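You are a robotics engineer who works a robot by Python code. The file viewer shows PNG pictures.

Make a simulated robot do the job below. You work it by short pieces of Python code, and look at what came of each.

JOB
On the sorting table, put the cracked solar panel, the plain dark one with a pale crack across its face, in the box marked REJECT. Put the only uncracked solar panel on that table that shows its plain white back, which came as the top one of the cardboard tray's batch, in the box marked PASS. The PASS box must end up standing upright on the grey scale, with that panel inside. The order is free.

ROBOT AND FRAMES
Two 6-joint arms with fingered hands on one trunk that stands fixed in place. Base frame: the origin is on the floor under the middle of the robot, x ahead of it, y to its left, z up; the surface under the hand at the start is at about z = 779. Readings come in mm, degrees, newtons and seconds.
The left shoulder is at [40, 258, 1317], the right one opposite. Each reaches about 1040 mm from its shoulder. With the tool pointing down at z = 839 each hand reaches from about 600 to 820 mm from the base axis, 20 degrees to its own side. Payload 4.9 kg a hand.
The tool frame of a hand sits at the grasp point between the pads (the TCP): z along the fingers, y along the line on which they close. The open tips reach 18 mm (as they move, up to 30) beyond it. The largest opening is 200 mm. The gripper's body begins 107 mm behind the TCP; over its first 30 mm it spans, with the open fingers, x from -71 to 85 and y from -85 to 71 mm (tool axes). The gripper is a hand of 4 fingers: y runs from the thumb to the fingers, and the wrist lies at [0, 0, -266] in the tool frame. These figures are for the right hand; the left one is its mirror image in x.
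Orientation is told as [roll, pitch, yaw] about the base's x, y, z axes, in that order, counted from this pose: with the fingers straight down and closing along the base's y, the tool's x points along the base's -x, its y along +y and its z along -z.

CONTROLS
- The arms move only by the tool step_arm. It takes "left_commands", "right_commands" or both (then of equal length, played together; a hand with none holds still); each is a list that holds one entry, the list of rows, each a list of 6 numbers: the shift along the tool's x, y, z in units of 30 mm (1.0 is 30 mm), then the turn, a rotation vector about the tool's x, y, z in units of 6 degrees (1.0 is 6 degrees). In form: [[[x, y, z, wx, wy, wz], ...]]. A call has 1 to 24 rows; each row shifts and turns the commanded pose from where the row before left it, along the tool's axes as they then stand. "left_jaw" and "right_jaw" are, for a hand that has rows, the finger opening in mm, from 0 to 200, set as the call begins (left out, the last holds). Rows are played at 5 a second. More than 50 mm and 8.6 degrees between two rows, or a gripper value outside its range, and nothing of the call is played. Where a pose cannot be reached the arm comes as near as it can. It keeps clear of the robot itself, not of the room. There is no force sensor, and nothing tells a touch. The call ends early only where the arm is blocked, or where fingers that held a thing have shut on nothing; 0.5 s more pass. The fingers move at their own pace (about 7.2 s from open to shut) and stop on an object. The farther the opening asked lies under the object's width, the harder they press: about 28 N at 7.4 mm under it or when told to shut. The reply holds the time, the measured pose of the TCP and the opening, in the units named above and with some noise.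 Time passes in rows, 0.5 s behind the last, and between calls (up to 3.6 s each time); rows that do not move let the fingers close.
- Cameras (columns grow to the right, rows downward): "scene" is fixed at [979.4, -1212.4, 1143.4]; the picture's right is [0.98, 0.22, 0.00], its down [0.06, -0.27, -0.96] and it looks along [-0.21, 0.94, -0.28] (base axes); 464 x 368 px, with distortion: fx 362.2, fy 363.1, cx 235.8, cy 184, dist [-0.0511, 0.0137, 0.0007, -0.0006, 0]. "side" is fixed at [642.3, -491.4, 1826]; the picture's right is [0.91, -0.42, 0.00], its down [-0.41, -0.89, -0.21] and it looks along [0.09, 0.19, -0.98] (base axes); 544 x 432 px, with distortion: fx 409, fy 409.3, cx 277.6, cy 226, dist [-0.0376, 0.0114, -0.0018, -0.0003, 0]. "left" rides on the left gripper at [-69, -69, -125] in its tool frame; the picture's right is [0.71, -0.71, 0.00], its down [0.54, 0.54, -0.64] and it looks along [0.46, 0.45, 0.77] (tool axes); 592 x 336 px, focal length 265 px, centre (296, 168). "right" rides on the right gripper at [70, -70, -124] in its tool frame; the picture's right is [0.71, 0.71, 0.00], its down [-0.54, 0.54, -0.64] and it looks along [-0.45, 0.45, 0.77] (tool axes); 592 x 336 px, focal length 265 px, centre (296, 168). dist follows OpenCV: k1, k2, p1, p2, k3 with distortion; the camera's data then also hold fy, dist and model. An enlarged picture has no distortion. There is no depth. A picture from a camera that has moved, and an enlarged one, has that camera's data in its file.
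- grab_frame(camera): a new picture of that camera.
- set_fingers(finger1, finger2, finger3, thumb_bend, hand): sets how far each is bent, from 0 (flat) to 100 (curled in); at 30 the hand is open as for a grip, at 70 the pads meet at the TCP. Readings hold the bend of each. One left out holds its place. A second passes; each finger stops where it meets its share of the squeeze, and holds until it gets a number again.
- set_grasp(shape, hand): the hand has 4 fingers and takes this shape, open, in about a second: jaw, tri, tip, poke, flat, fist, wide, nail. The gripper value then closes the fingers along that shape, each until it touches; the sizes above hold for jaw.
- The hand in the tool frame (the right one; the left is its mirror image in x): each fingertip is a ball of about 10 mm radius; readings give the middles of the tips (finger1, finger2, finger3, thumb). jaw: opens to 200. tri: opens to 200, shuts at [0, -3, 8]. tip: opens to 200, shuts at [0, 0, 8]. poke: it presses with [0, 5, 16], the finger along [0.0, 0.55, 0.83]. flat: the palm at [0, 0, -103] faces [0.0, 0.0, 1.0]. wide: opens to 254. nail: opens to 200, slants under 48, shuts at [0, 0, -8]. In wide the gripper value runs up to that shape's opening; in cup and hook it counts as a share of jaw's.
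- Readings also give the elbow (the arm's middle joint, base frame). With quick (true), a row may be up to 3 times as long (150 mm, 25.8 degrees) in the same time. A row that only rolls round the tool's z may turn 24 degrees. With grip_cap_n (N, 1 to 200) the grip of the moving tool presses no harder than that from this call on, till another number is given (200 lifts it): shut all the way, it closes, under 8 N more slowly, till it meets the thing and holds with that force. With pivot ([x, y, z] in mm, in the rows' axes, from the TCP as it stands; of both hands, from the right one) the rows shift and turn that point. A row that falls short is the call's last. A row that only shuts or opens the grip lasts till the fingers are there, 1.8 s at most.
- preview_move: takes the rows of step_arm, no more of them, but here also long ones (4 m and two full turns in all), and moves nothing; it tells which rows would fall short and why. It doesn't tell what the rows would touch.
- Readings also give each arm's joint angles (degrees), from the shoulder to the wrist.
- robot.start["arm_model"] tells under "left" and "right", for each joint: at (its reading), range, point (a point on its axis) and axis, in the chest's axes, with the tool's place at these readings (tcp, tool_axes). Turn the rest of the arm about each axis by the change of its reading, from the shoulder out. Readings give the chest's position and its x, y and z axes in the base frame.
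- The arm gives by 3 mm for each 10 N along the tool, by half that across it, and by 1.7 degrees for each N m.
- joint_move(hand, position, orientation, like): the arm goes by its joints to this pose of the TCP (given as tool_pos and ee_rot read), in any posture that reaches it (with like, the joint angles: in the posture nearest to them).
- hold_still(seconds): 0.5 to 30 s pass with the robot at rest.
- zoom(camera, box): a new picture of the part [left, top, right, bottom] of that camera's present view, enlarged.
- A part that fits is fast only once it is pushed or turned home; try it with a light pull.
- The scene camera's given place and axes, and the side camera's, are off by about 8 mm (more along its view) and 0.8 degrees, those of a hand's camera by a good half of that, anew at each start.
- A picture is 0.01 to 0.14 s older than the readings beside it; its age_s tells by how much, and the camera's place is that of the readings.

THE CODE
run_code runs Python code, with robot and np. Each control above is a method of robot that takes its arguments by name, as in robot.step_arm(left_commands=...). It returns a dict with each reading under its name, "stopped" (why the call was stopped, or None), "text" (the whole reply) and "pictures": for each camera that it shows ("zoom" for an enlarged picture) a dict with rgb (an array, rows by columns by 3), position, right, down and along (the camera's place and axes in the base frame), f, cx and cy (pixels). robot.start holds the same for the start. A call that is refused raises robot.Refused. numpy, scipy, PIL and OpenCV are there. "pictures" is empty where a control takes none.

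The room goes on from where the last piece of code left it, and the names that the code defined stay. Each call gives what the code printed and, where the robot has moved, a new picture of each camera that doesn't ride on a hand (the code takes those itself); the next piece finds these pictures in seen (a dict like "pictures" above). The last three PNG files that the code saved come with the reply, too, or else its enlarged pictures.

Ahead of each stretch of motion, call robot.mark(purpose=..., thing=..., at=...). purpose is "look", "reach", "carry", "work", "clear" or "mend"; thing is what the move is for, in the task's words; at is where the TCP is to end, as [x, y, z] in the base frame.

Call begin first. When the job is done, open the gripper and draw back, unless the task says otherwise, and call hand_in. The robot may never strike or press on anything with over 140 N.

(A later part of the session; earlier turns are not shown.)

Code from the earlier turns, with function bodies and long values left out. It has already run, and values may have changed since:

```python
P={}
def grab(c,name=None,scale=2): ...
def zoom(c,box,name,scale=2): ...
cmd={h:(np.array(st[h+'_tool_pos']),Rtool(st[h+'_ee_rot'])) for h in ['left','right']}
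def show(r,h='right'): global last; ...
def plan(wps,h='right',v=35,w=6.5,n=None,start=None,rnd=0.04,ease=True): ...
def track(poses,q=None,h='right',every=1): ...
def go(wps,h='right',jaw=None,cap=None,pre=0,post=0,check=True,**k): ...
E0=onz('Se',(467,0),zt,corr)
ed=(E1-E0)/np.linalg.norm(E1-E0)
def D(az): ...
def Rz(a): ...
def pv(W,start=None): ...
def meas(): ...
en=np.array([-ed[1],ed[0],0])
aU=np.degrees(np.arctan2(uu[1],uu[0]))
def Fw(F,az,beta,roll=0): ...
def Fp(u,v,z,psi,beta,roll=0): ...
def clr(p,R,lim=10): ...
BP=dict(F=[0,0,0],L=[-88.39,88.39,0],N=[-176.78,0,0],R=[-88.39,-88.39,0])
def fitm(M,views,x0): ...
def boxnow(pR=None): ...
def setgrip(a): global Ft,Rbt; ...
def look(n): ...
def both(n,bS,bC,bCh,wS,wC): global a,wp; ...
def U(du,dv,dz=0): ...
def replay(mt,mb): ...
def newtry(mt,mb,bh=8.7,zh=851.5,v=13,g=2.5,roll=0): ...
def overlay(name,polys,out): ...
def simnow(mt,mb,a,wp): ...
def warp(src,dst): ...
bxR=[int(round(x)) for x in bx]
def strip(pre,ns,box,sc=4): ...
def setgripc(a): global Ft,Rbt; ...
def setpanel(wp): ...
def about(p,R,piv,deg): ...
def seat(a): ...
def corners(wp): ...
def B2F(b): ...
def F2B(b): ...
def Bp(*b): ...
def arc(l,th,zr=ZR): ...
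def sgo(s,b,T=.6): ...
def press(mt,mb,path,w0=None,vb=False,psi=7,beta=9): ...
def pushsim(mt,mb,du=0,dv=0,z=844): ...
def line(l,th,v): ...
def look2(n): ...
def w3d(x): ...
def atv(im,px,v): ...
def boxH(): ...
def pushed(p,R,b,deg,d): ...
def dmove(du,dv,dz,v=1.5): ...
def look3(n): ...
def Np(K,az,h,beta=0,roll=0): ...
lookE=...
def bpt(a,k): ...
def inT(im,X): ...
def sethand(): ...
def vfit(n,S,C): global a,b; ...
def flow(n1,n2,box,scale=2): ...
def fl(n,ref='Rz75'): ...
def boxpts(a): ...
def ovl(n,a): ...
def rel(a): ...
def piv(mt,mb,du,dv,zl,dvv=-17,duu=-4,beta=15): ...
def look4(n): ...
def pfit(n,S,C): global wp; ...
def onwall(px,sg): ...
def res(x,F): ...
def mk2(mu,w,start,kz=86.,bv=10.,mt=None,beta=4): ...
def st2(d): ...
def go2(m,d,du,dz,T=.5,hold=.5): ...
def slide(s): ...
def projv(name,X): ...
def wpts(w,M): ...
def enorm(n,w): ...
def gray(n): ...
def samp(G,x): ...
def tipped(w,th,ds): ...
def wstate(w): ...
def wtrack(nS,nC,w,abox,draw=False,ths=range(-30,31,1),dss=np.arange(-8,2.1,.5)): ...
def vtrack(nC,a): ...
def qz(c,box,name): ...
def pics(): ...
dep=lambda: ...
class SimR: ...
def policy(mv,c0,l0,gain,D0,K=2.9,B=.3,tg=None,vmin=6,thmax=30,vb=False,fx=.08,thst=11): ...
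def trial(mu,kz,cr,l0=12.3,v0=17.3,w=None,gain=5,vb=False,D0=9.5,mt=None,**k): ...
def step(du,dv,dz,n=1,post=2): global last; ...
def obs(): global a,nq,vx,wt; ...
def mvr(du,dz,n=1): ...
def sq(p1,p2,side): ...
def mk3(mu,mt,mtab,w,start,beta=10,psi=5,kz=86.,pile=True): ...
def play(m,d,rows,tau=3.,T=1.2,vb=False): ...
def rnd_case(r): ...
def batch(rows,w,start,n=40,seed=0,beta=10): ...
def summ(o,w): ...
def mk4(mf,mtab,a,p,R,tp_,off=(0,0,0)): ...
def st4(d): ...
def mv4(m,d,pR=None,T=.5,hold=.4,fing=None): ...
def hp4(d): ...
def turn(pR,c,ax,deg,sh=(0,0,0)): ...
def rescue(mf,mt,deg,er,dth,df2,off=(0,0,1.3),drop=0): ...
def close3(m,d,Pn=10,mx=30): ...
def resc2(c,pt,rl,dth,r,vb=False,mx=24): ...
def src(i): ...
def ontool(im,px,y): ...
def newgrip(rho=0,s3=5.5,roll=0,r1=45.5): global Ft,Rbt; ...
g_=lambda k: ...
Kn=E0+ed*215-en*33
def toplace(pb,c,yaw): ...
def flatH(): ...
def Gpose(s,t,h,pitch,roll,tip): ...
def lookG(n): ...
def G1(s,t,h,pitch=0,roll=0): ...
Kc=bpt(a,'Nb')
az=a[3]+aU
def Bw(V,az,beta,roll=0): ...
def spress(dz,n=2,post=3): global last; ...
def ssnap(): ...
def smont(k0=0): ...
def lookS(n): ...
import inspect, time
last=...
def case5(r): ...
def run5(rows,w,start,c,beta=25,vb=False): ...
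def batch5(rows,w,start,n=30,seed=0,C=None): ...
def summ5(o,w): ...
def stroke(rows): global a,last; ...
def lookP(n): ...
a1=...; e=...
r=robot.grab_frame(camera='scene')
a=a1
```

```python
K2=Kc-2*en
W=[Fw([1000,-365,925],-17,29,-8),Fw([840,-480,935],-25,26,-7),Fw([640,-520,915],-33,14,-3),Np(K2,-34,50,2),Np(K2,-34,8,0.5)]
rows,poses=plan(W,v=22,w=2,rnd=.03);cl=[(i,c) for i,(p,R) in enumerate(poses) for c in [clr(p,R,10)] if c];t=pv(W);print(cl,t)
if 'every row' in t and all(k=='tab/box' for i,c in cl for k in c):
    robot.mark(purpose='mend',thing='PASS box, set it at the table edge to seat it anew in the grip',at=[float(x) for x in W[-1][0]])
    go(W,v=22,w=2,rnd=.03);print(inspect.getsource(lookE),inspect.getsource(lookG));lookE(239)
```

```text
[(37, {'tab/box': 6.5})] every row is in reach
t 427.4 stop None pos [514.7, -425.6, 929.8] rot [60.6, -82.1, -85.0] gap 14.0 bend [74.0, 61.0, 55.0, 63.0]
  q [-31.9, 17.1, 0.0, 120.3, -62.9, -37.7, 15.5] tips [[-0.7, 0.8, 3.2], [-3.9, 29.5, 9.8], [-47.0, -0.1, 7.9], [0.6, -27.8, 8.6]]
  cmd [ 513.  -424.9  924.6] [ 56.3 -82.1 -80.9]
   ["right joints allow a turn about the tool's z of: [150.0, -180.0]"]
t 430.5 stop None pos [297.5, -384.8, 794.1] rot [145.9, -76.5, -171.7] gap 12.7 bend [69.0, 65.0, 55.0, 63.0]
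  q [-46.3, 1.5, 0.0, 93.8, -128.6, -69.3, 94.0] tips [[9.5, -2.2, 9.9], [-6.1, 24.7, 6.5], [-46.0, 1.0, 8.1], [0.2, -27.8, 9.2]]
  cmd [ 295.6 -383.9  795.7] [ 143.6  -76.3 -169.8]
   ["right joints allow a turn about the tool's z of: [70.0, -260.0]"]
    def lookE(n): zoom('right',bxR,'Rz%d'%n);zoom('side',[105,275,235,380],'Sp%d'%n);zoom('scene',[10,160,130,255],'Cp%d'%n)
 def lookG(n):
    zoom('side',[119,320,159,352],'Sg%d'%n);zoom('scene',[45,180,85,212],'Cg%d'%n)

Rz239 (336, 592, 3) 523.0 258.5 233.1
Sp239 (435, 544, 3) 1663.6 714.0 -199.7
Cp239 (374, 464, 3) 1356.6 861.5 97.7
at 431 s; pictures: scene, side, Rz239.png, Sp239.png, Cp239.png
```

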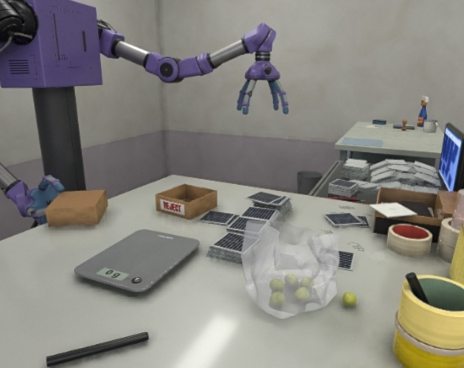

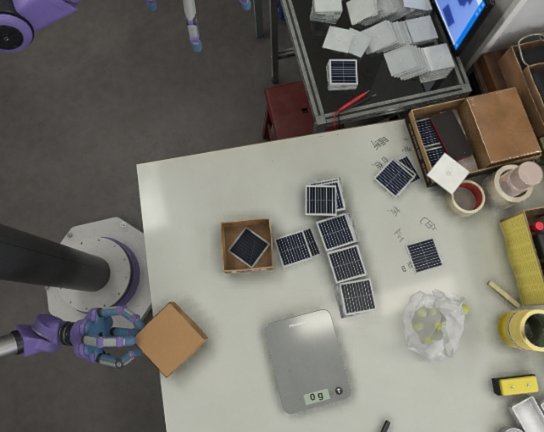

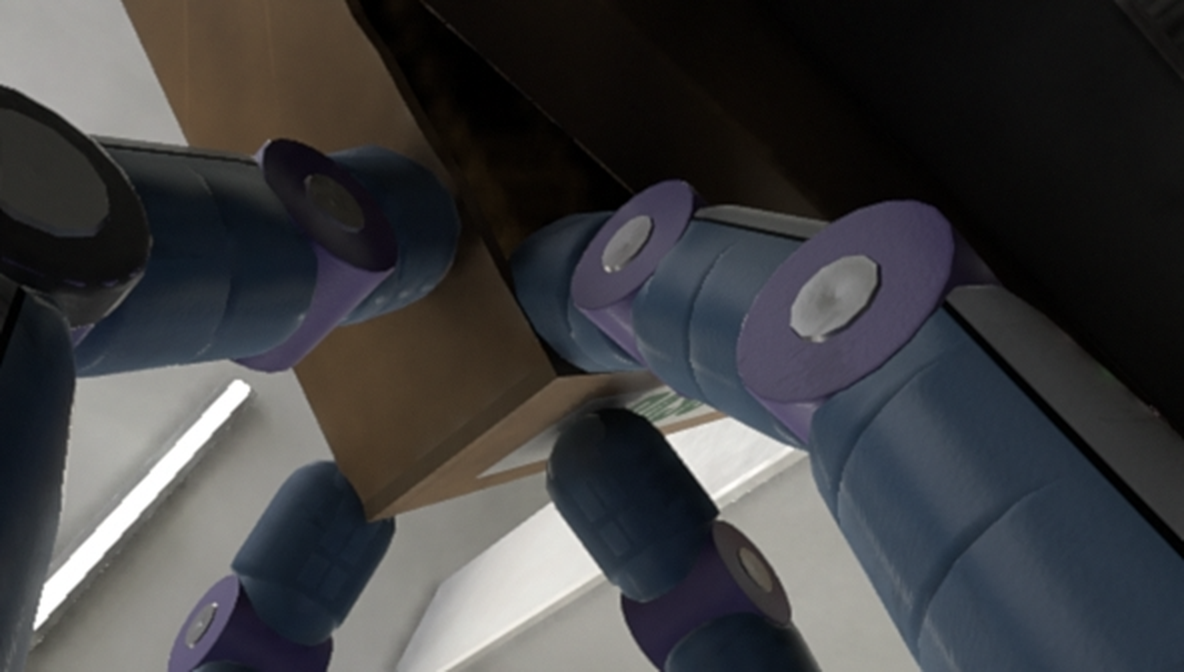

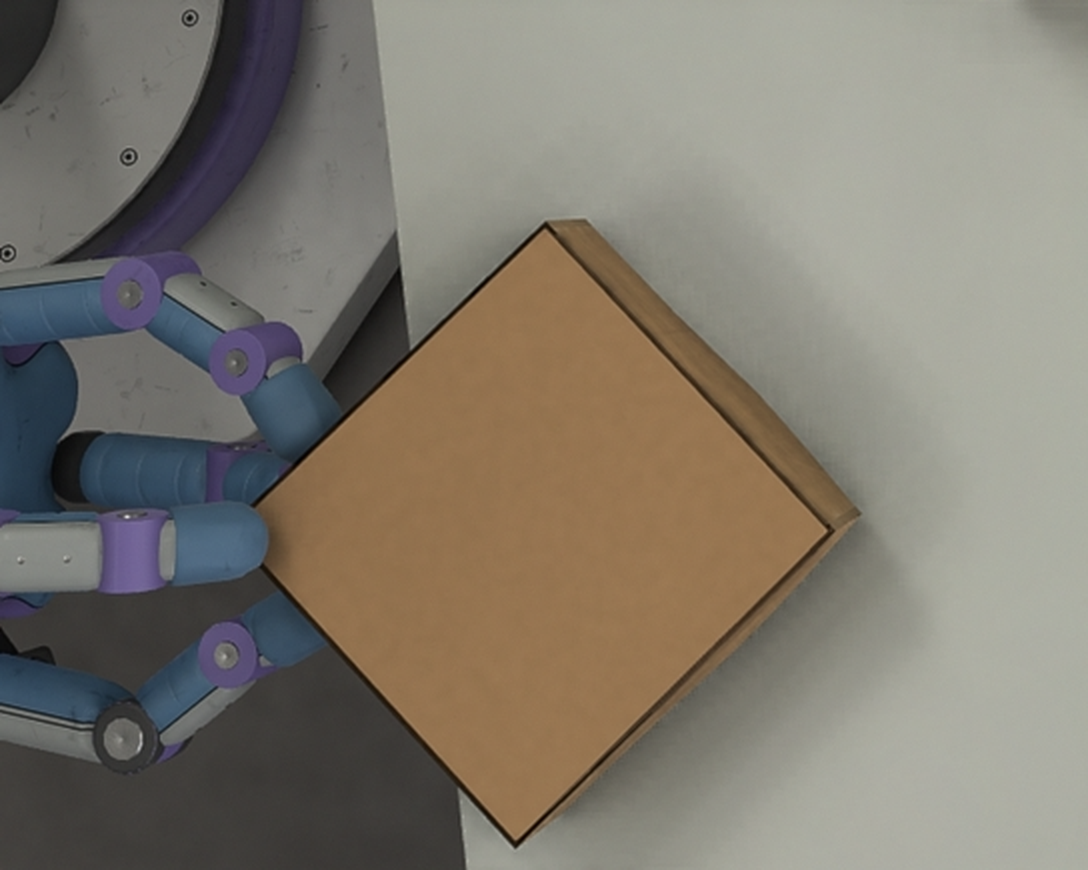

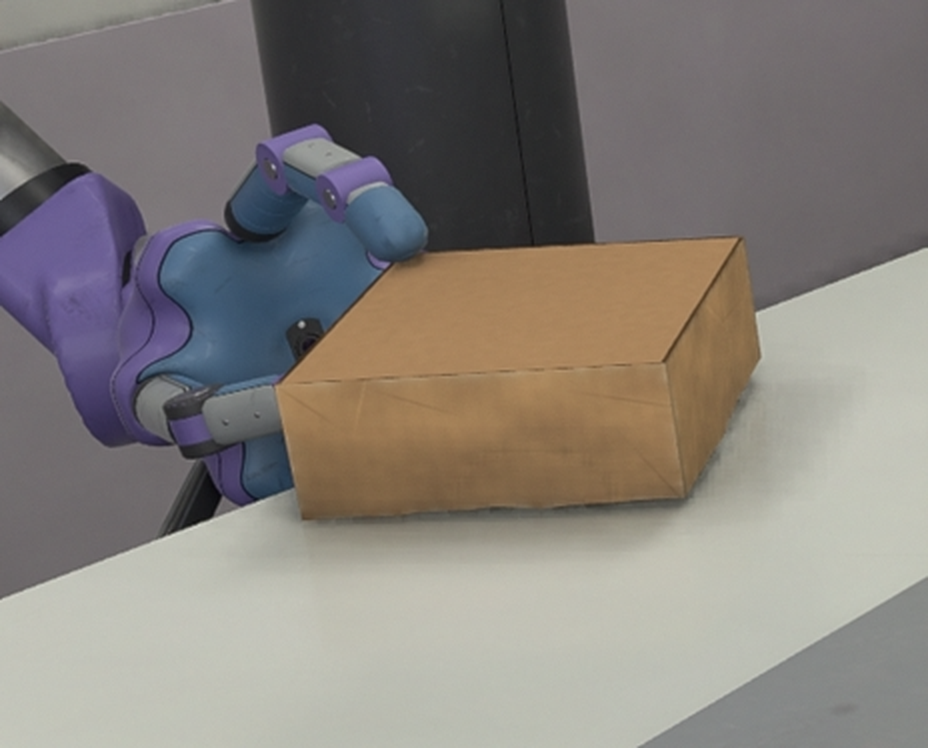

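```python
zoom('side',[260,170,400,282],'St240');zoom('scene',[185,175,310,275],'Ct240');grab('side','g240')
print([k for k in P if P[k]['rgb'].shape[0] in (432,368)])
```

```text
St240 (435, 544, 3) 1582.6 68.1 217.0
Ct240 (374, 464, 3) 1338.3 188.2 34.9
['S0', 'C0', 'side_o', 'scene_o', 'Co', 'So', 'Sf208', 'g1', 'g2', 'g240']
at 431 s; pictures: St240.png, Ct240.png, g240.png
```

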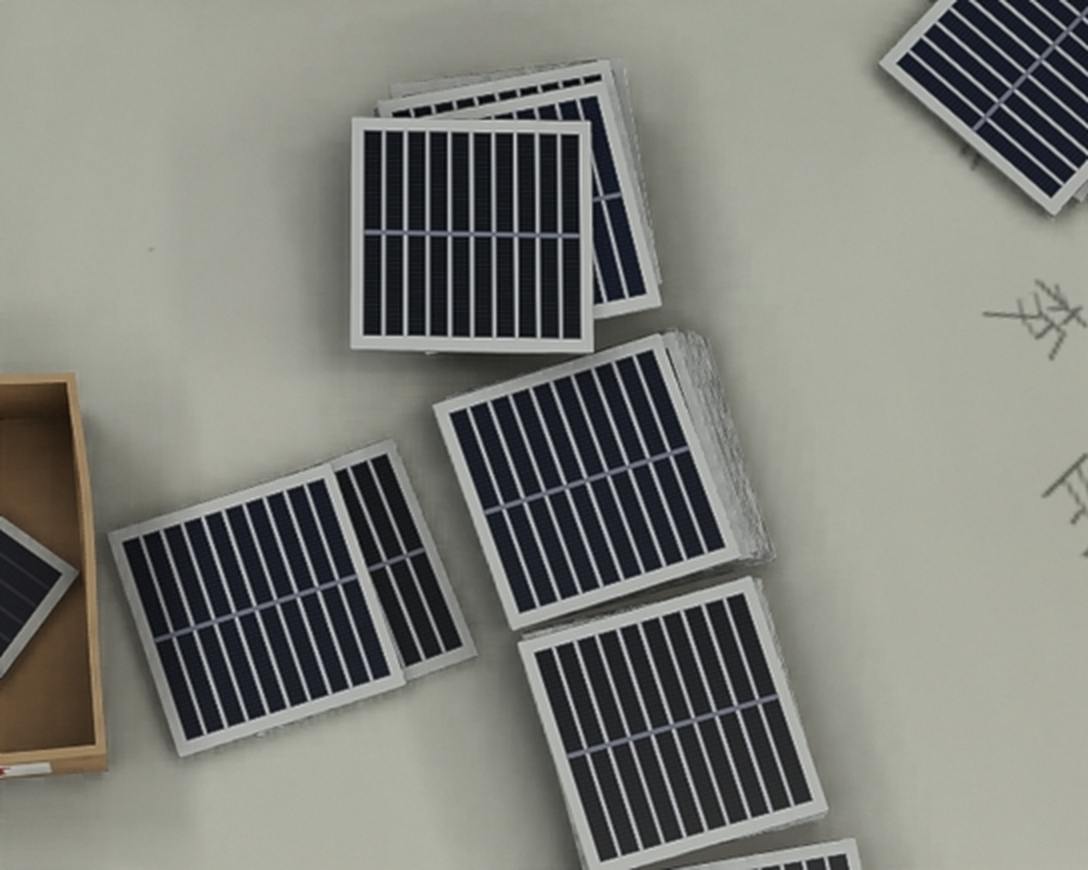

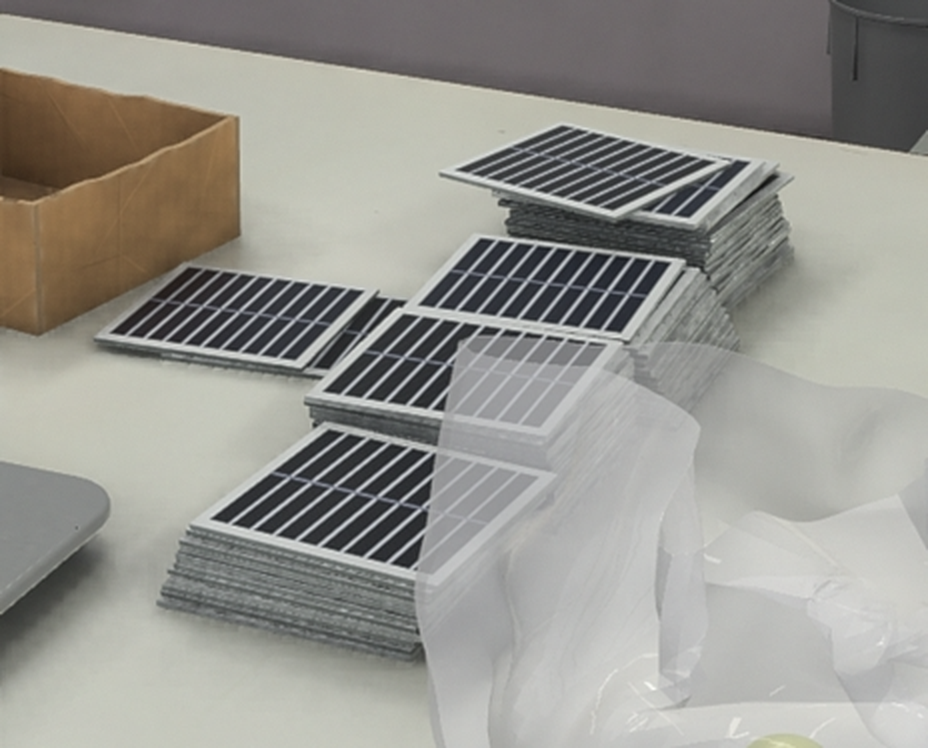

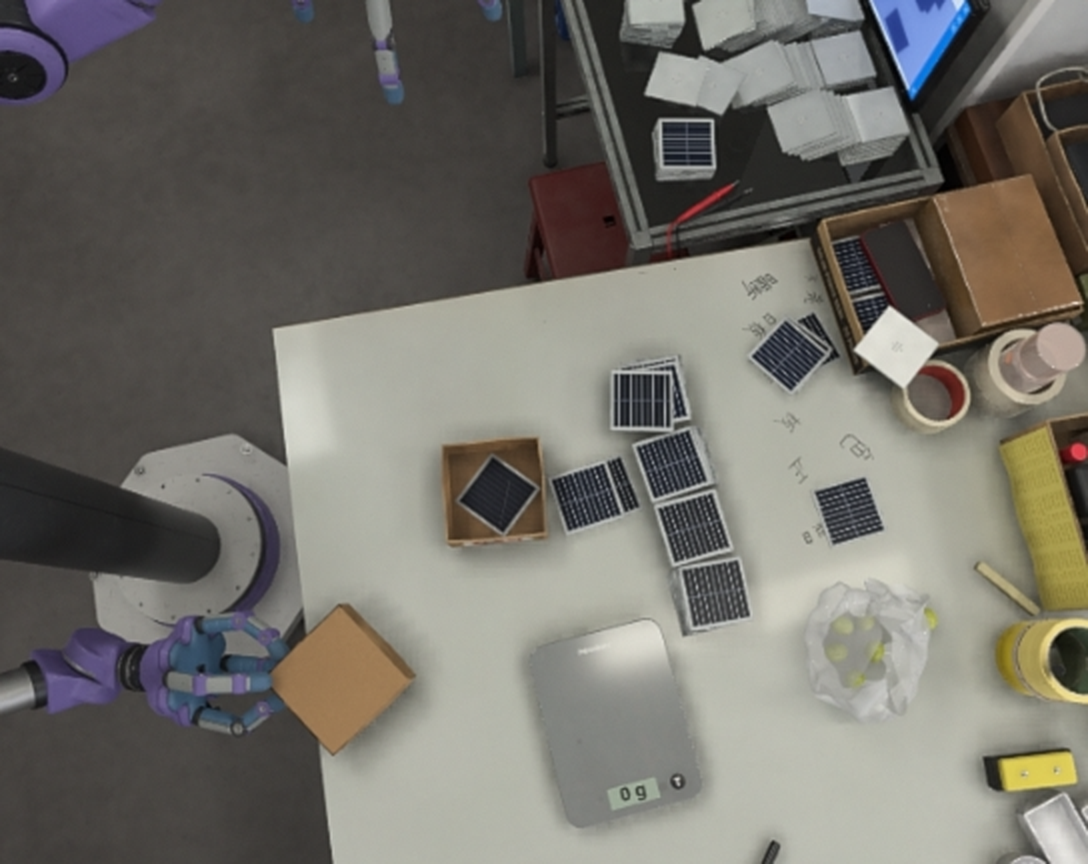

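```python
a1,e=fitm(BP,{'Sp239':dict(F=(833,531),L=(547,221),R=(516,849),Fb=(862,514),Lb=(586,219)),'Cp239':dict(F=(665,363),L=(743,236),R=(277,384),Fb=(685,498),Rb=(302,520),Lb=(762,357))},boxnow());print(a1,e);a=a1;seat(a);rel(a)
print([bpt(a,k) for k in ('Nb','Lb','Rb','Fb')],(E0-bpt(a,'Nb'))@en)
lookG(240);zoom('right',bxR,'Rz240')
```

```text
[-650.9 -249.7  830.3  -13.5    1.1    2.5] 2.5
[array([ 17.4,   0.4, -46.9]), array([ 10.6,  25.9, -30.2]), array([ 3.8, -1.1,  7. ]), array([ 14.8, -25.9, -40.3])] side gaps [np.float64(0.8326474764906742), np.float64(-2.1844691888717866)]
N,Nb in tool [array([-39.9,   1.5,   3. ]), array([ 8.7, -2.8, -7.7])] yaw,-rho,roll [-0.2 12.3 -5. ]
[array([ 291.6, -383.7,  783.8]), array([ 409.2, -341.3,  786. ]), array([ 334. , -501.1,  778.1]), array([ 451.6, -458.8,  780.3])] 42.651344859072374
Sg240 (435, 544, 3) 5436.0 2128.0 -1257.1
Cg240 (374, 464, 3) 4069.7 2171.3 51.5
Rz240 (336, 592, 3) 523.0 258.5 233.1
at 431 s; pictures: Sg240.png, Cg240.png, Rz240.png
```

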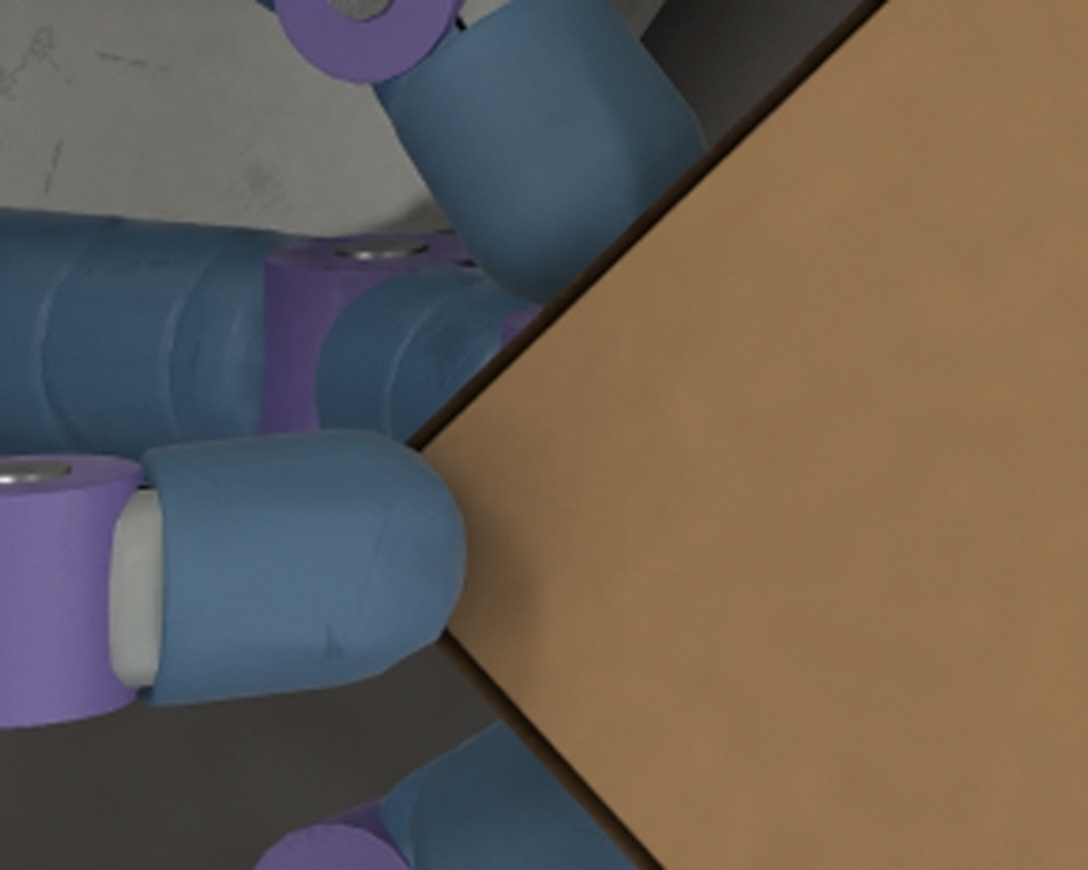

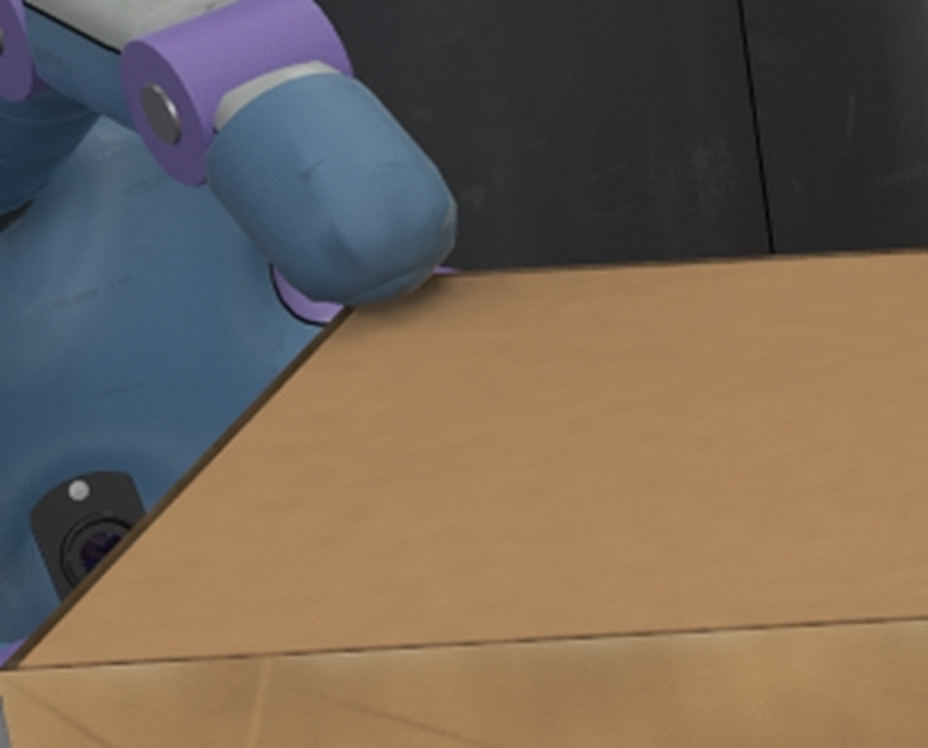

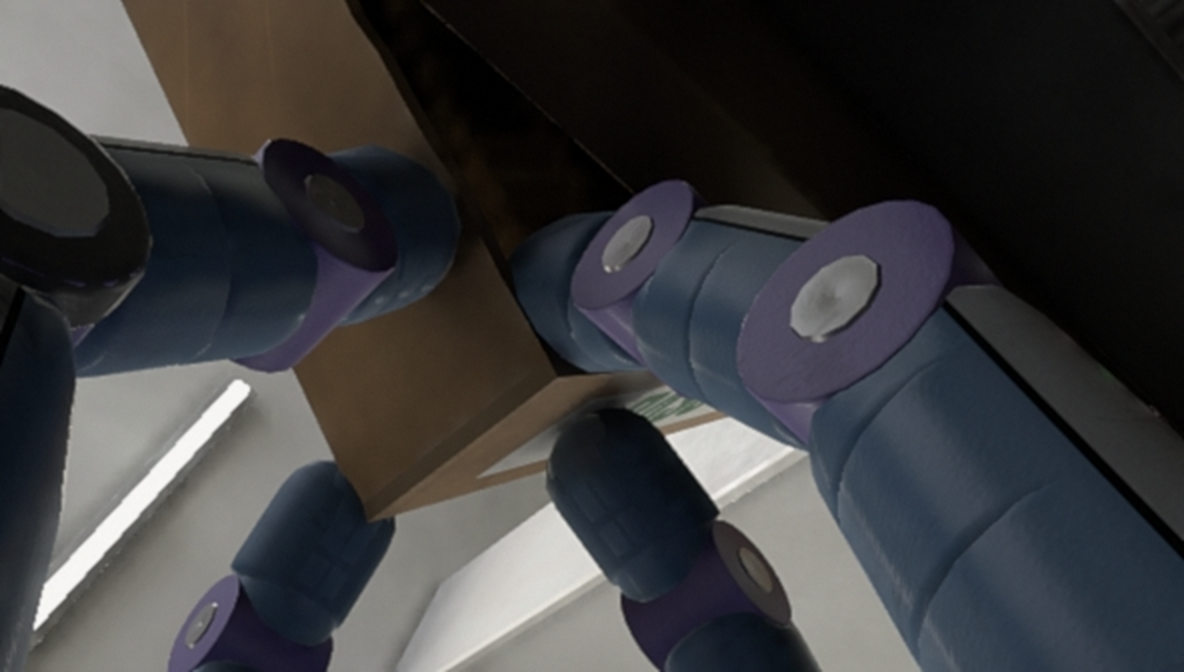

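```python
setgripc(a);Kc=bpt(a,'Nb');Kc[2]=778.4;az=a[3]+aU
W=[Np(Kc,az,0.8,0.2,0.3)]
robot.mark(purpose='mend',thing='PASS box, seat it anew in the grip',at=[float(x) for x in W[-1][0]])
go(W,n=2)
show(robot.set_fingers(finger1=64,finger2=58.5,thumb_bend=58.5,finger3=53.5,hand='right'));show(robot.hold_still(seconds=.5))
lookE(241)
```

```text
Ft [ -0.6   2.1 177.4]
t 431.4 stop None pos [298.2, -385.2, 790.4] rot [155.9, -76.7, 178.4] gap 12.6 bend [69.0, 65.0, 55.0, 63.0]
  q [-45.2, 1.6, 0.0, 91.8, -128.8, -71.3, 93.5] tips [[10.8, -1.9, 8.9], [-6.0, 24.2, 5.5], [-46.7, 0.0, 8.1], [0.2, -27.8, 9.2]]
  cmd [ 295.6 -383.4  791.2] [ 153.9  -76.7 -179.8]
   ["right joints allow a turn about the tool's z of: [70.0, -260.0]"]
t 432.6 stop None pos [298.0, -385.2, 790.1] rot [154.5, -76.6, 179.6] gap 32.6 bend [64.0, 58.0, 53.0, 58.0]
  q [-45.3, 1.4, 0.0, 92.0, -128.7, -71.0, 93.4] tips [[24.7, 0.3, 8.4], [-1.1, 39.7, 7.8], [-52.9, 0.4, 7.6], [-0.3, -40.0, 7.5]]
  cmd [ 295.6 -383.4  791.2] [ 153.9  -76.7 -179.8]
t 433.1 stop None pos [298.0, -385.2, 790.1] rot [154.5, -76.6, 179.6] gap 32.7 bend [64.0, 58.0, 53.0, 58.0]
  q [-45.3, 1.4, 0.0, 92.0, -128.7, -71.1, 93.4] tips [[24.7, 0.3, 8.4], [1.1, 39.8, 8.5], [-52.9, 0.4, 7.6], [-0.3, -40.0, 7.5]]
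  cmd [ 295.6 -383.4  791.2] [ 153.9  -76.7 -179.8]
Rz241 (336, 592, 3) 523.0 258.5 233.1
Sp241 (435, 544, 3) 1663.6 714.0 -199.7
Cp241 (374, 464, 3) 1356.6 861.5 97.7
at 433 s; pictures: scene, side, Rz241.png, Sp241.png, Cp241.png
```

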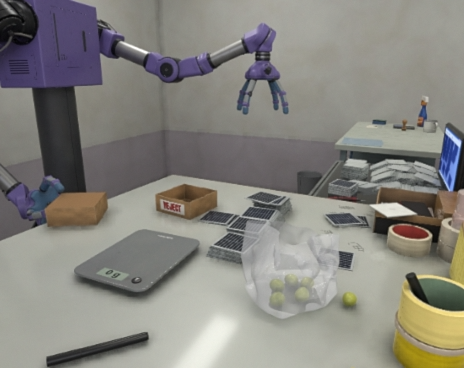

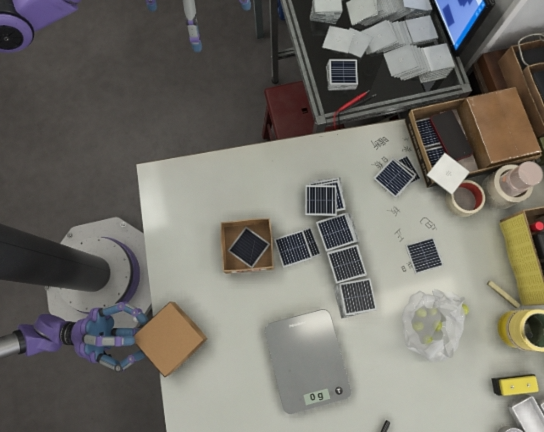

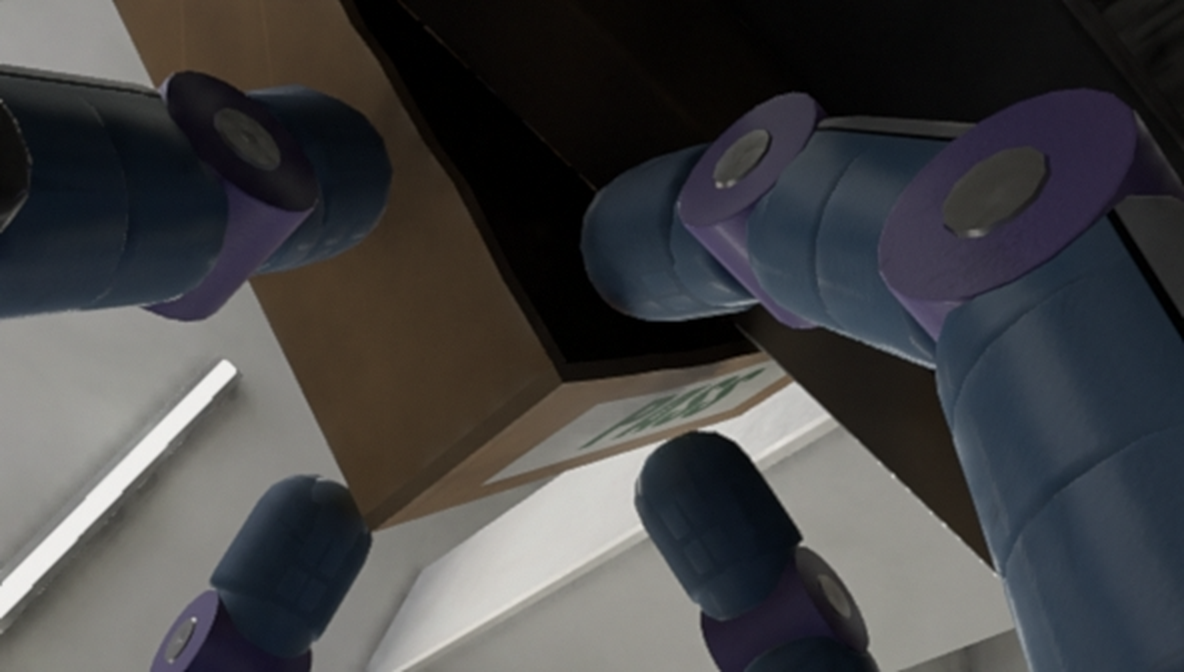

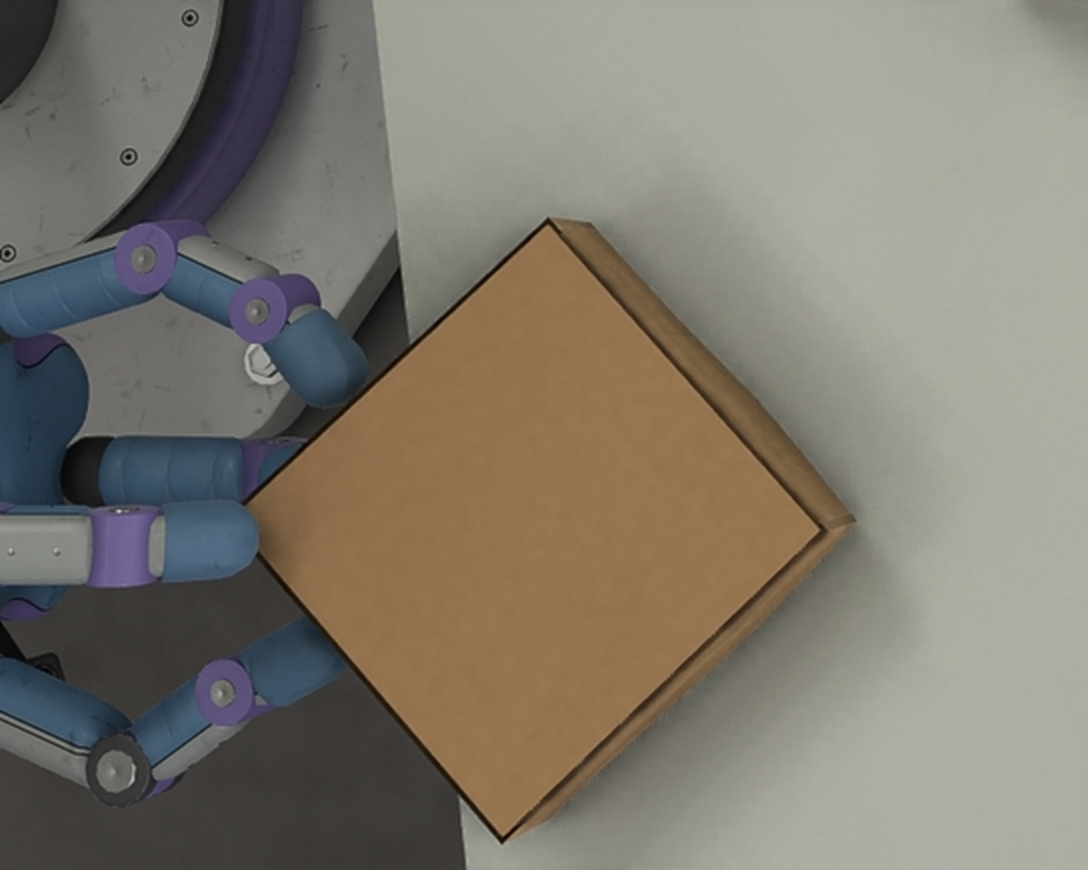

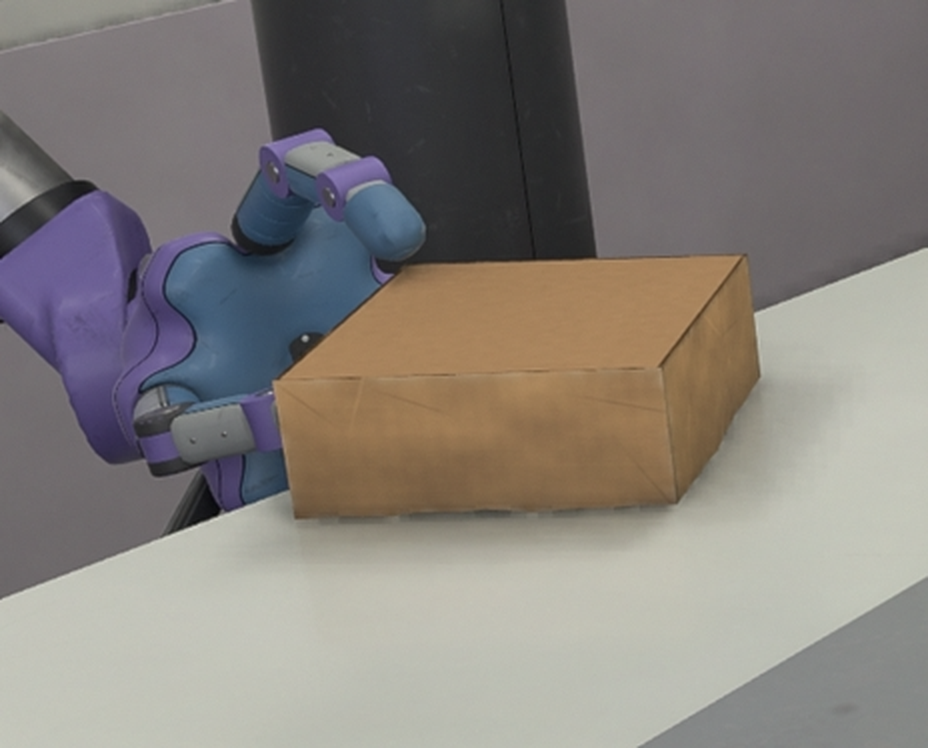

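```python
a,e=fitm(BP,{'Sp241':dict(F=(826,531),L=(549,216),R=(503,843),Fb=(858,521),Lb=(589,223)),'Cp241':dict(F=(660,369),L=(747,254),R=(273,381),Fb=(677,504),Rb=(295,519),Lb=(761,376))},a);print(a,e);seat(a);rel(a)
Kc=bpt(a,'Nb');az=a[3]+aU;print(Kc,az,(E0-Kc)@en);Kc[2]=778.4
tc=np.array([0,0,8.]);pm,Rm=meas();p,R=cmd['right'];off=(pm+Rm@tc)-(p+R@tc);print('off',off@Rz(az),(pm+Rm@tc-Kc)@Rz(az))
q=Gpose(17.5,0,12.5,-2.5,0,tc);go([(q[0]-off*.7,q[1])],v=10,w=3);seat(a);rel(a)
lookE(242)
```

```text
[-653.6 -249.1  827.8  -14.4    0.2    0.1] 1.5
[array([ 21.8,   3.6, -60.4]), array([ 16.4,  40.6, -33.6]), array([ 4.6, -3.9, 14.9]), array([ 16.1, -38.9, -40.2])] side gaps [np.float64(7.137677793847374), np.float64(6.105554086273571)]
N,Nb in tool [array([-39. ,   2.9,  -0. ]), array([  9.6,  -2. , -10.6])] yaw,-rho,roll [-0.8 12.2 -5.8]
[ 290.1 -382.4  778.3] -26.020423216999653 44.44405552457088
off [ 2.9 -0.5 -1. ] [16.2  0.9 13.4]
t 434.5 stop None pos [297.3, -388.1, 788.9] rot [-174.1, -87.5, 148.3] gap 32.7 bend [64.0, 58.0, 53.0, 58.0]
  q [-50.7, 2.2, 0.0, 101.4, -126.6, -56.5, 77.3] tips [[24.7, 0.3, 8.4], [1.1, 39.8, 8.5], [-52.9, 0.4, 7.6], [-0.3, -40.0, 7.5]]
  cmd [ 296.9 -385.3  791.3] [180.  -87.5 154. ]
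   ["right joints allow a turn about the tool's z of: [90.0, -250.0]"]
[array([ 18.5,  -1.8, -63.7]), array([ 17.4,  37.9, -40.3]), array([14.1, -1.2, 13.8]), array([ 16.6, -41.9, -38.5])] side gaps [np.float64(4.487426032156661), np.float64(7.871447794641519)]
N,Nb in tool [array([-39.8,   1.7,  -7.1]), array([10.2,  2. , -9.5])] yaw,-rho,roll [-0.2  2.7  0.3]
Rz242 (336, 592, 3) 523.0 258.5 233.1
Sp242 (435, 544, 3) 1663.6 714.0 -199.7
Cp242 (374, 464, 3) 1356.6 861.5 97.7
at 435 s; pictures: scene, side, Rz242.png, Sp242.png, Cp242.png
```

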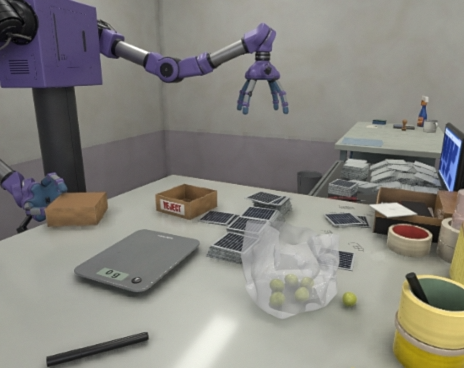

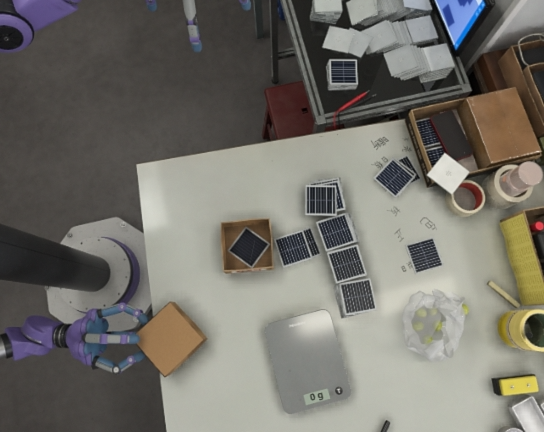

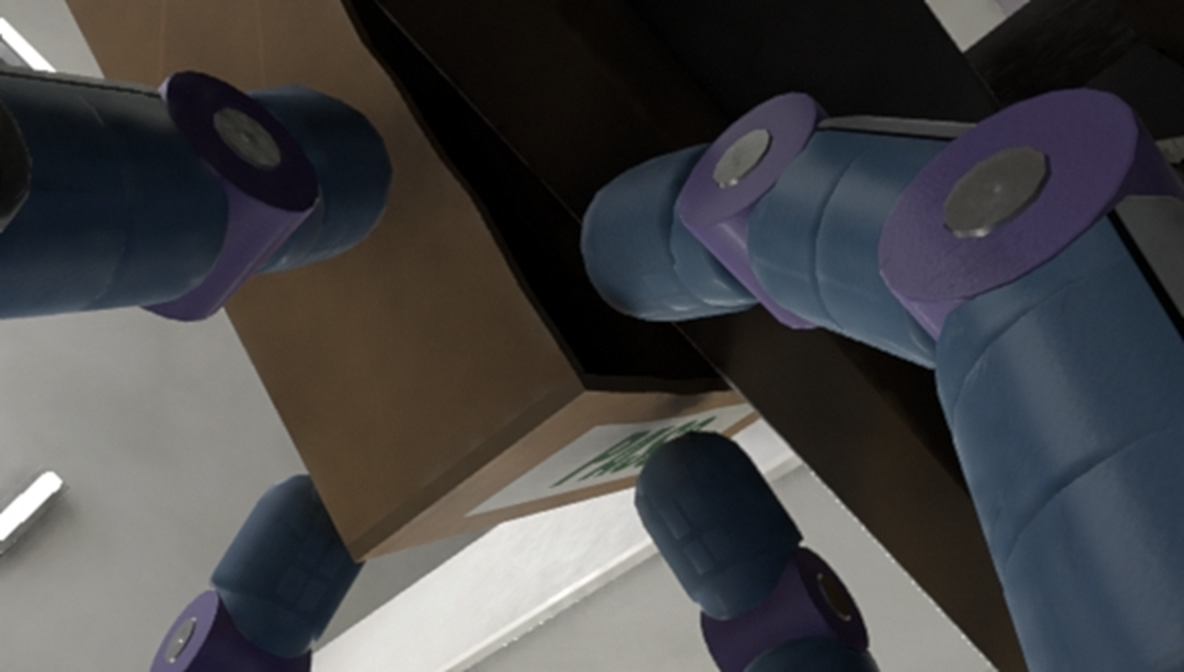

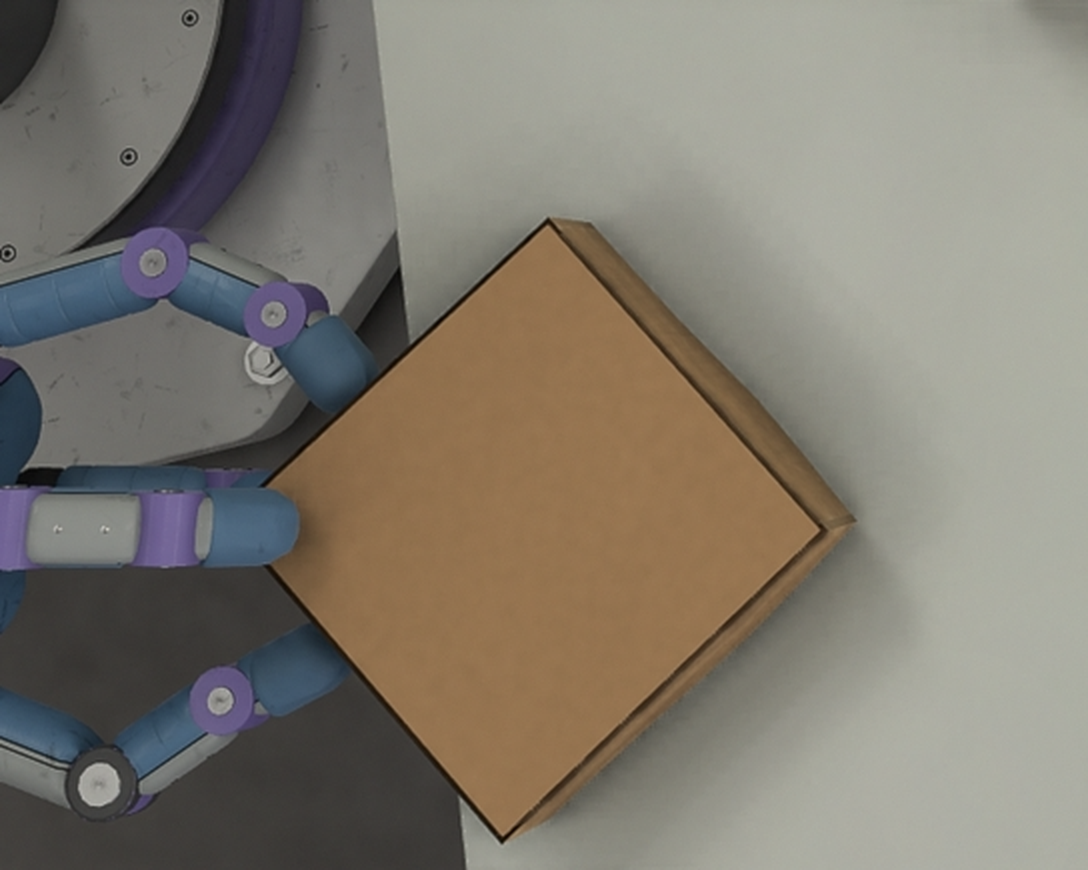

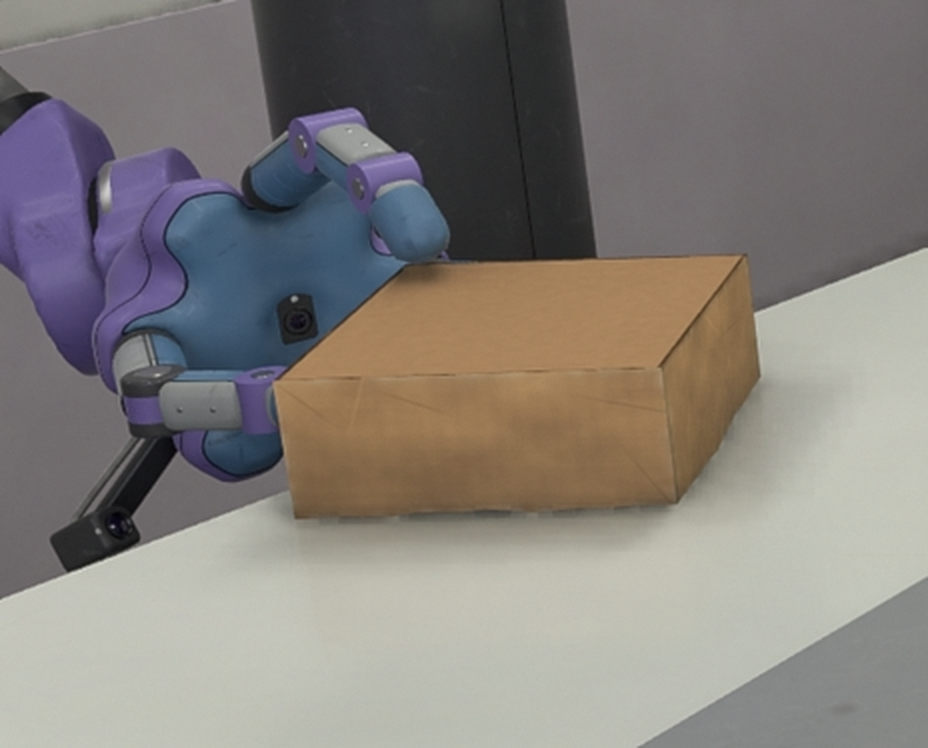

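```python
p,R=cmd['right'];go([(p+2.2*D(az+90)+[0,0,2],R)],n=1)
show(robot.set_fingers(finger1=68.2,finger2=61,thumb_bend=61,finger3=55,hand='right'));seat(a);zoom('right',bxR,'Rz243a')
show(robot.set_fingers(finger1=73,finger2=65.3,thumb_bend=65.3,finger3=59,hand='right'))
for i in range(3):
    r=robot.hold_still(seconds=.6);last=r;print(r['time'],r['right_bend'],r['right_fingertips'],r['right_tool_pos'])
lookE(243)
```

```text
t 435.0 stop None pos [299.7, -386.0, 790.9] rot [-174.5, -87.3, 148.4] gap 32.7 bend [64.0, 58.0, 53.0, 58.0]
  q [-50.7, 2.0, 0.0, 101.8, -126.8, -56.2, 77.0] tips [[24.7, 0.3, 8.4], [1.1, 39.8, 8.5], [-52.9, 0.4, 7.6], [-0.3, -40.0, 7.5]]
  cmd [ 297.9 -383.4  793.3] [180.  -87.5 154. ]
   ["right joints allow a turn about the tool's z of: [90.0, -250.0]"]
t 435.9 stop None pos [299.5, -386.0, 790.6] rot [-175.1, -87.5, 149.2] gap 20.8 bend [68.0, 61.0, 55.0, 61.0]
  q [-50.7, 2.0, 0.0, 101.7, -126.8, -56.2, 77.0] tips [[15.4, -0.6, 8.4], [0.5, 31.5, 8.1], [-48.1, -1.5, 7.3], [-0.2, -32.2, 7.4]]
  cmd [ 297.9 -383.4  793.3] [180.  -87.5 154. ]
[array([ 19.2,   0.3, -52.7]), array([ 18.1,  32.4, -38. ]), array([15.1, -0.3, 10.7]), array([ 17.5, -31.3, -37. ])] side gaps [np.float64(0.12785020914969714), np.float64(-0.2682951806315508)]
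Rz243a (336, 592, 3) 523.0 258.5 233.1
t 437.0 stop None pos [299.5, -386.0, 791.3] rot [-173.2, -87.1, 147.3] gap 12.4 bend [67.0, 59.0, 56.0, 65.0]
  q [-50.6, 2.0, 0.0, 101.6, -126.8, -56.4, 77.1] tips [[13.7, 4.8, 9.1], [1.5, 33.6, 12.7], [-44.4, 0.9, 10.1], [-0.2, -18.6, 6.5]]
  cmd [ 297.9 -383.4  793.3] [180.  -87.5 154. ]
437.6 [67.0, 59.0, 56.0, 65.0] [[14.9, 5.8, 9.8], [1.5, 33.6, 12.7], [-43.4, -0.2, 9.7], [-0.5, -16.8, 5.2]] [299.6, -385.9, 791.4]
438.2 [67.0, 59.0, 56.0, 65.0] [[14.9, 5.8, 9.8], [1.5, 33.6, 12.7], [-43.4, -0.2, 9.7], [-0.5, -16.8, 5.2]] [299.6, -385.9, 791.4]
438.8 [67.0, 59.0, 56.0, 65.0] [[14.9, 5.8, 9.8], [1.5, 33.6, 12.7], [-43.4, -0.2, 9.7], [-0.5, -16.8, 5.2]] [299.6, -385.9, 791.4]
Rz243 (336, 592, 3) 523.0 258.5 233.1
Sp243 (435, 544, 3) 1663.6 714.0 -199.7
Cp243 (374, 464, 3) 1356.6 861.5 97.7
at 439 s; pictures: scene, side, Rz243.png, Sp243.png, Cp243.png
```

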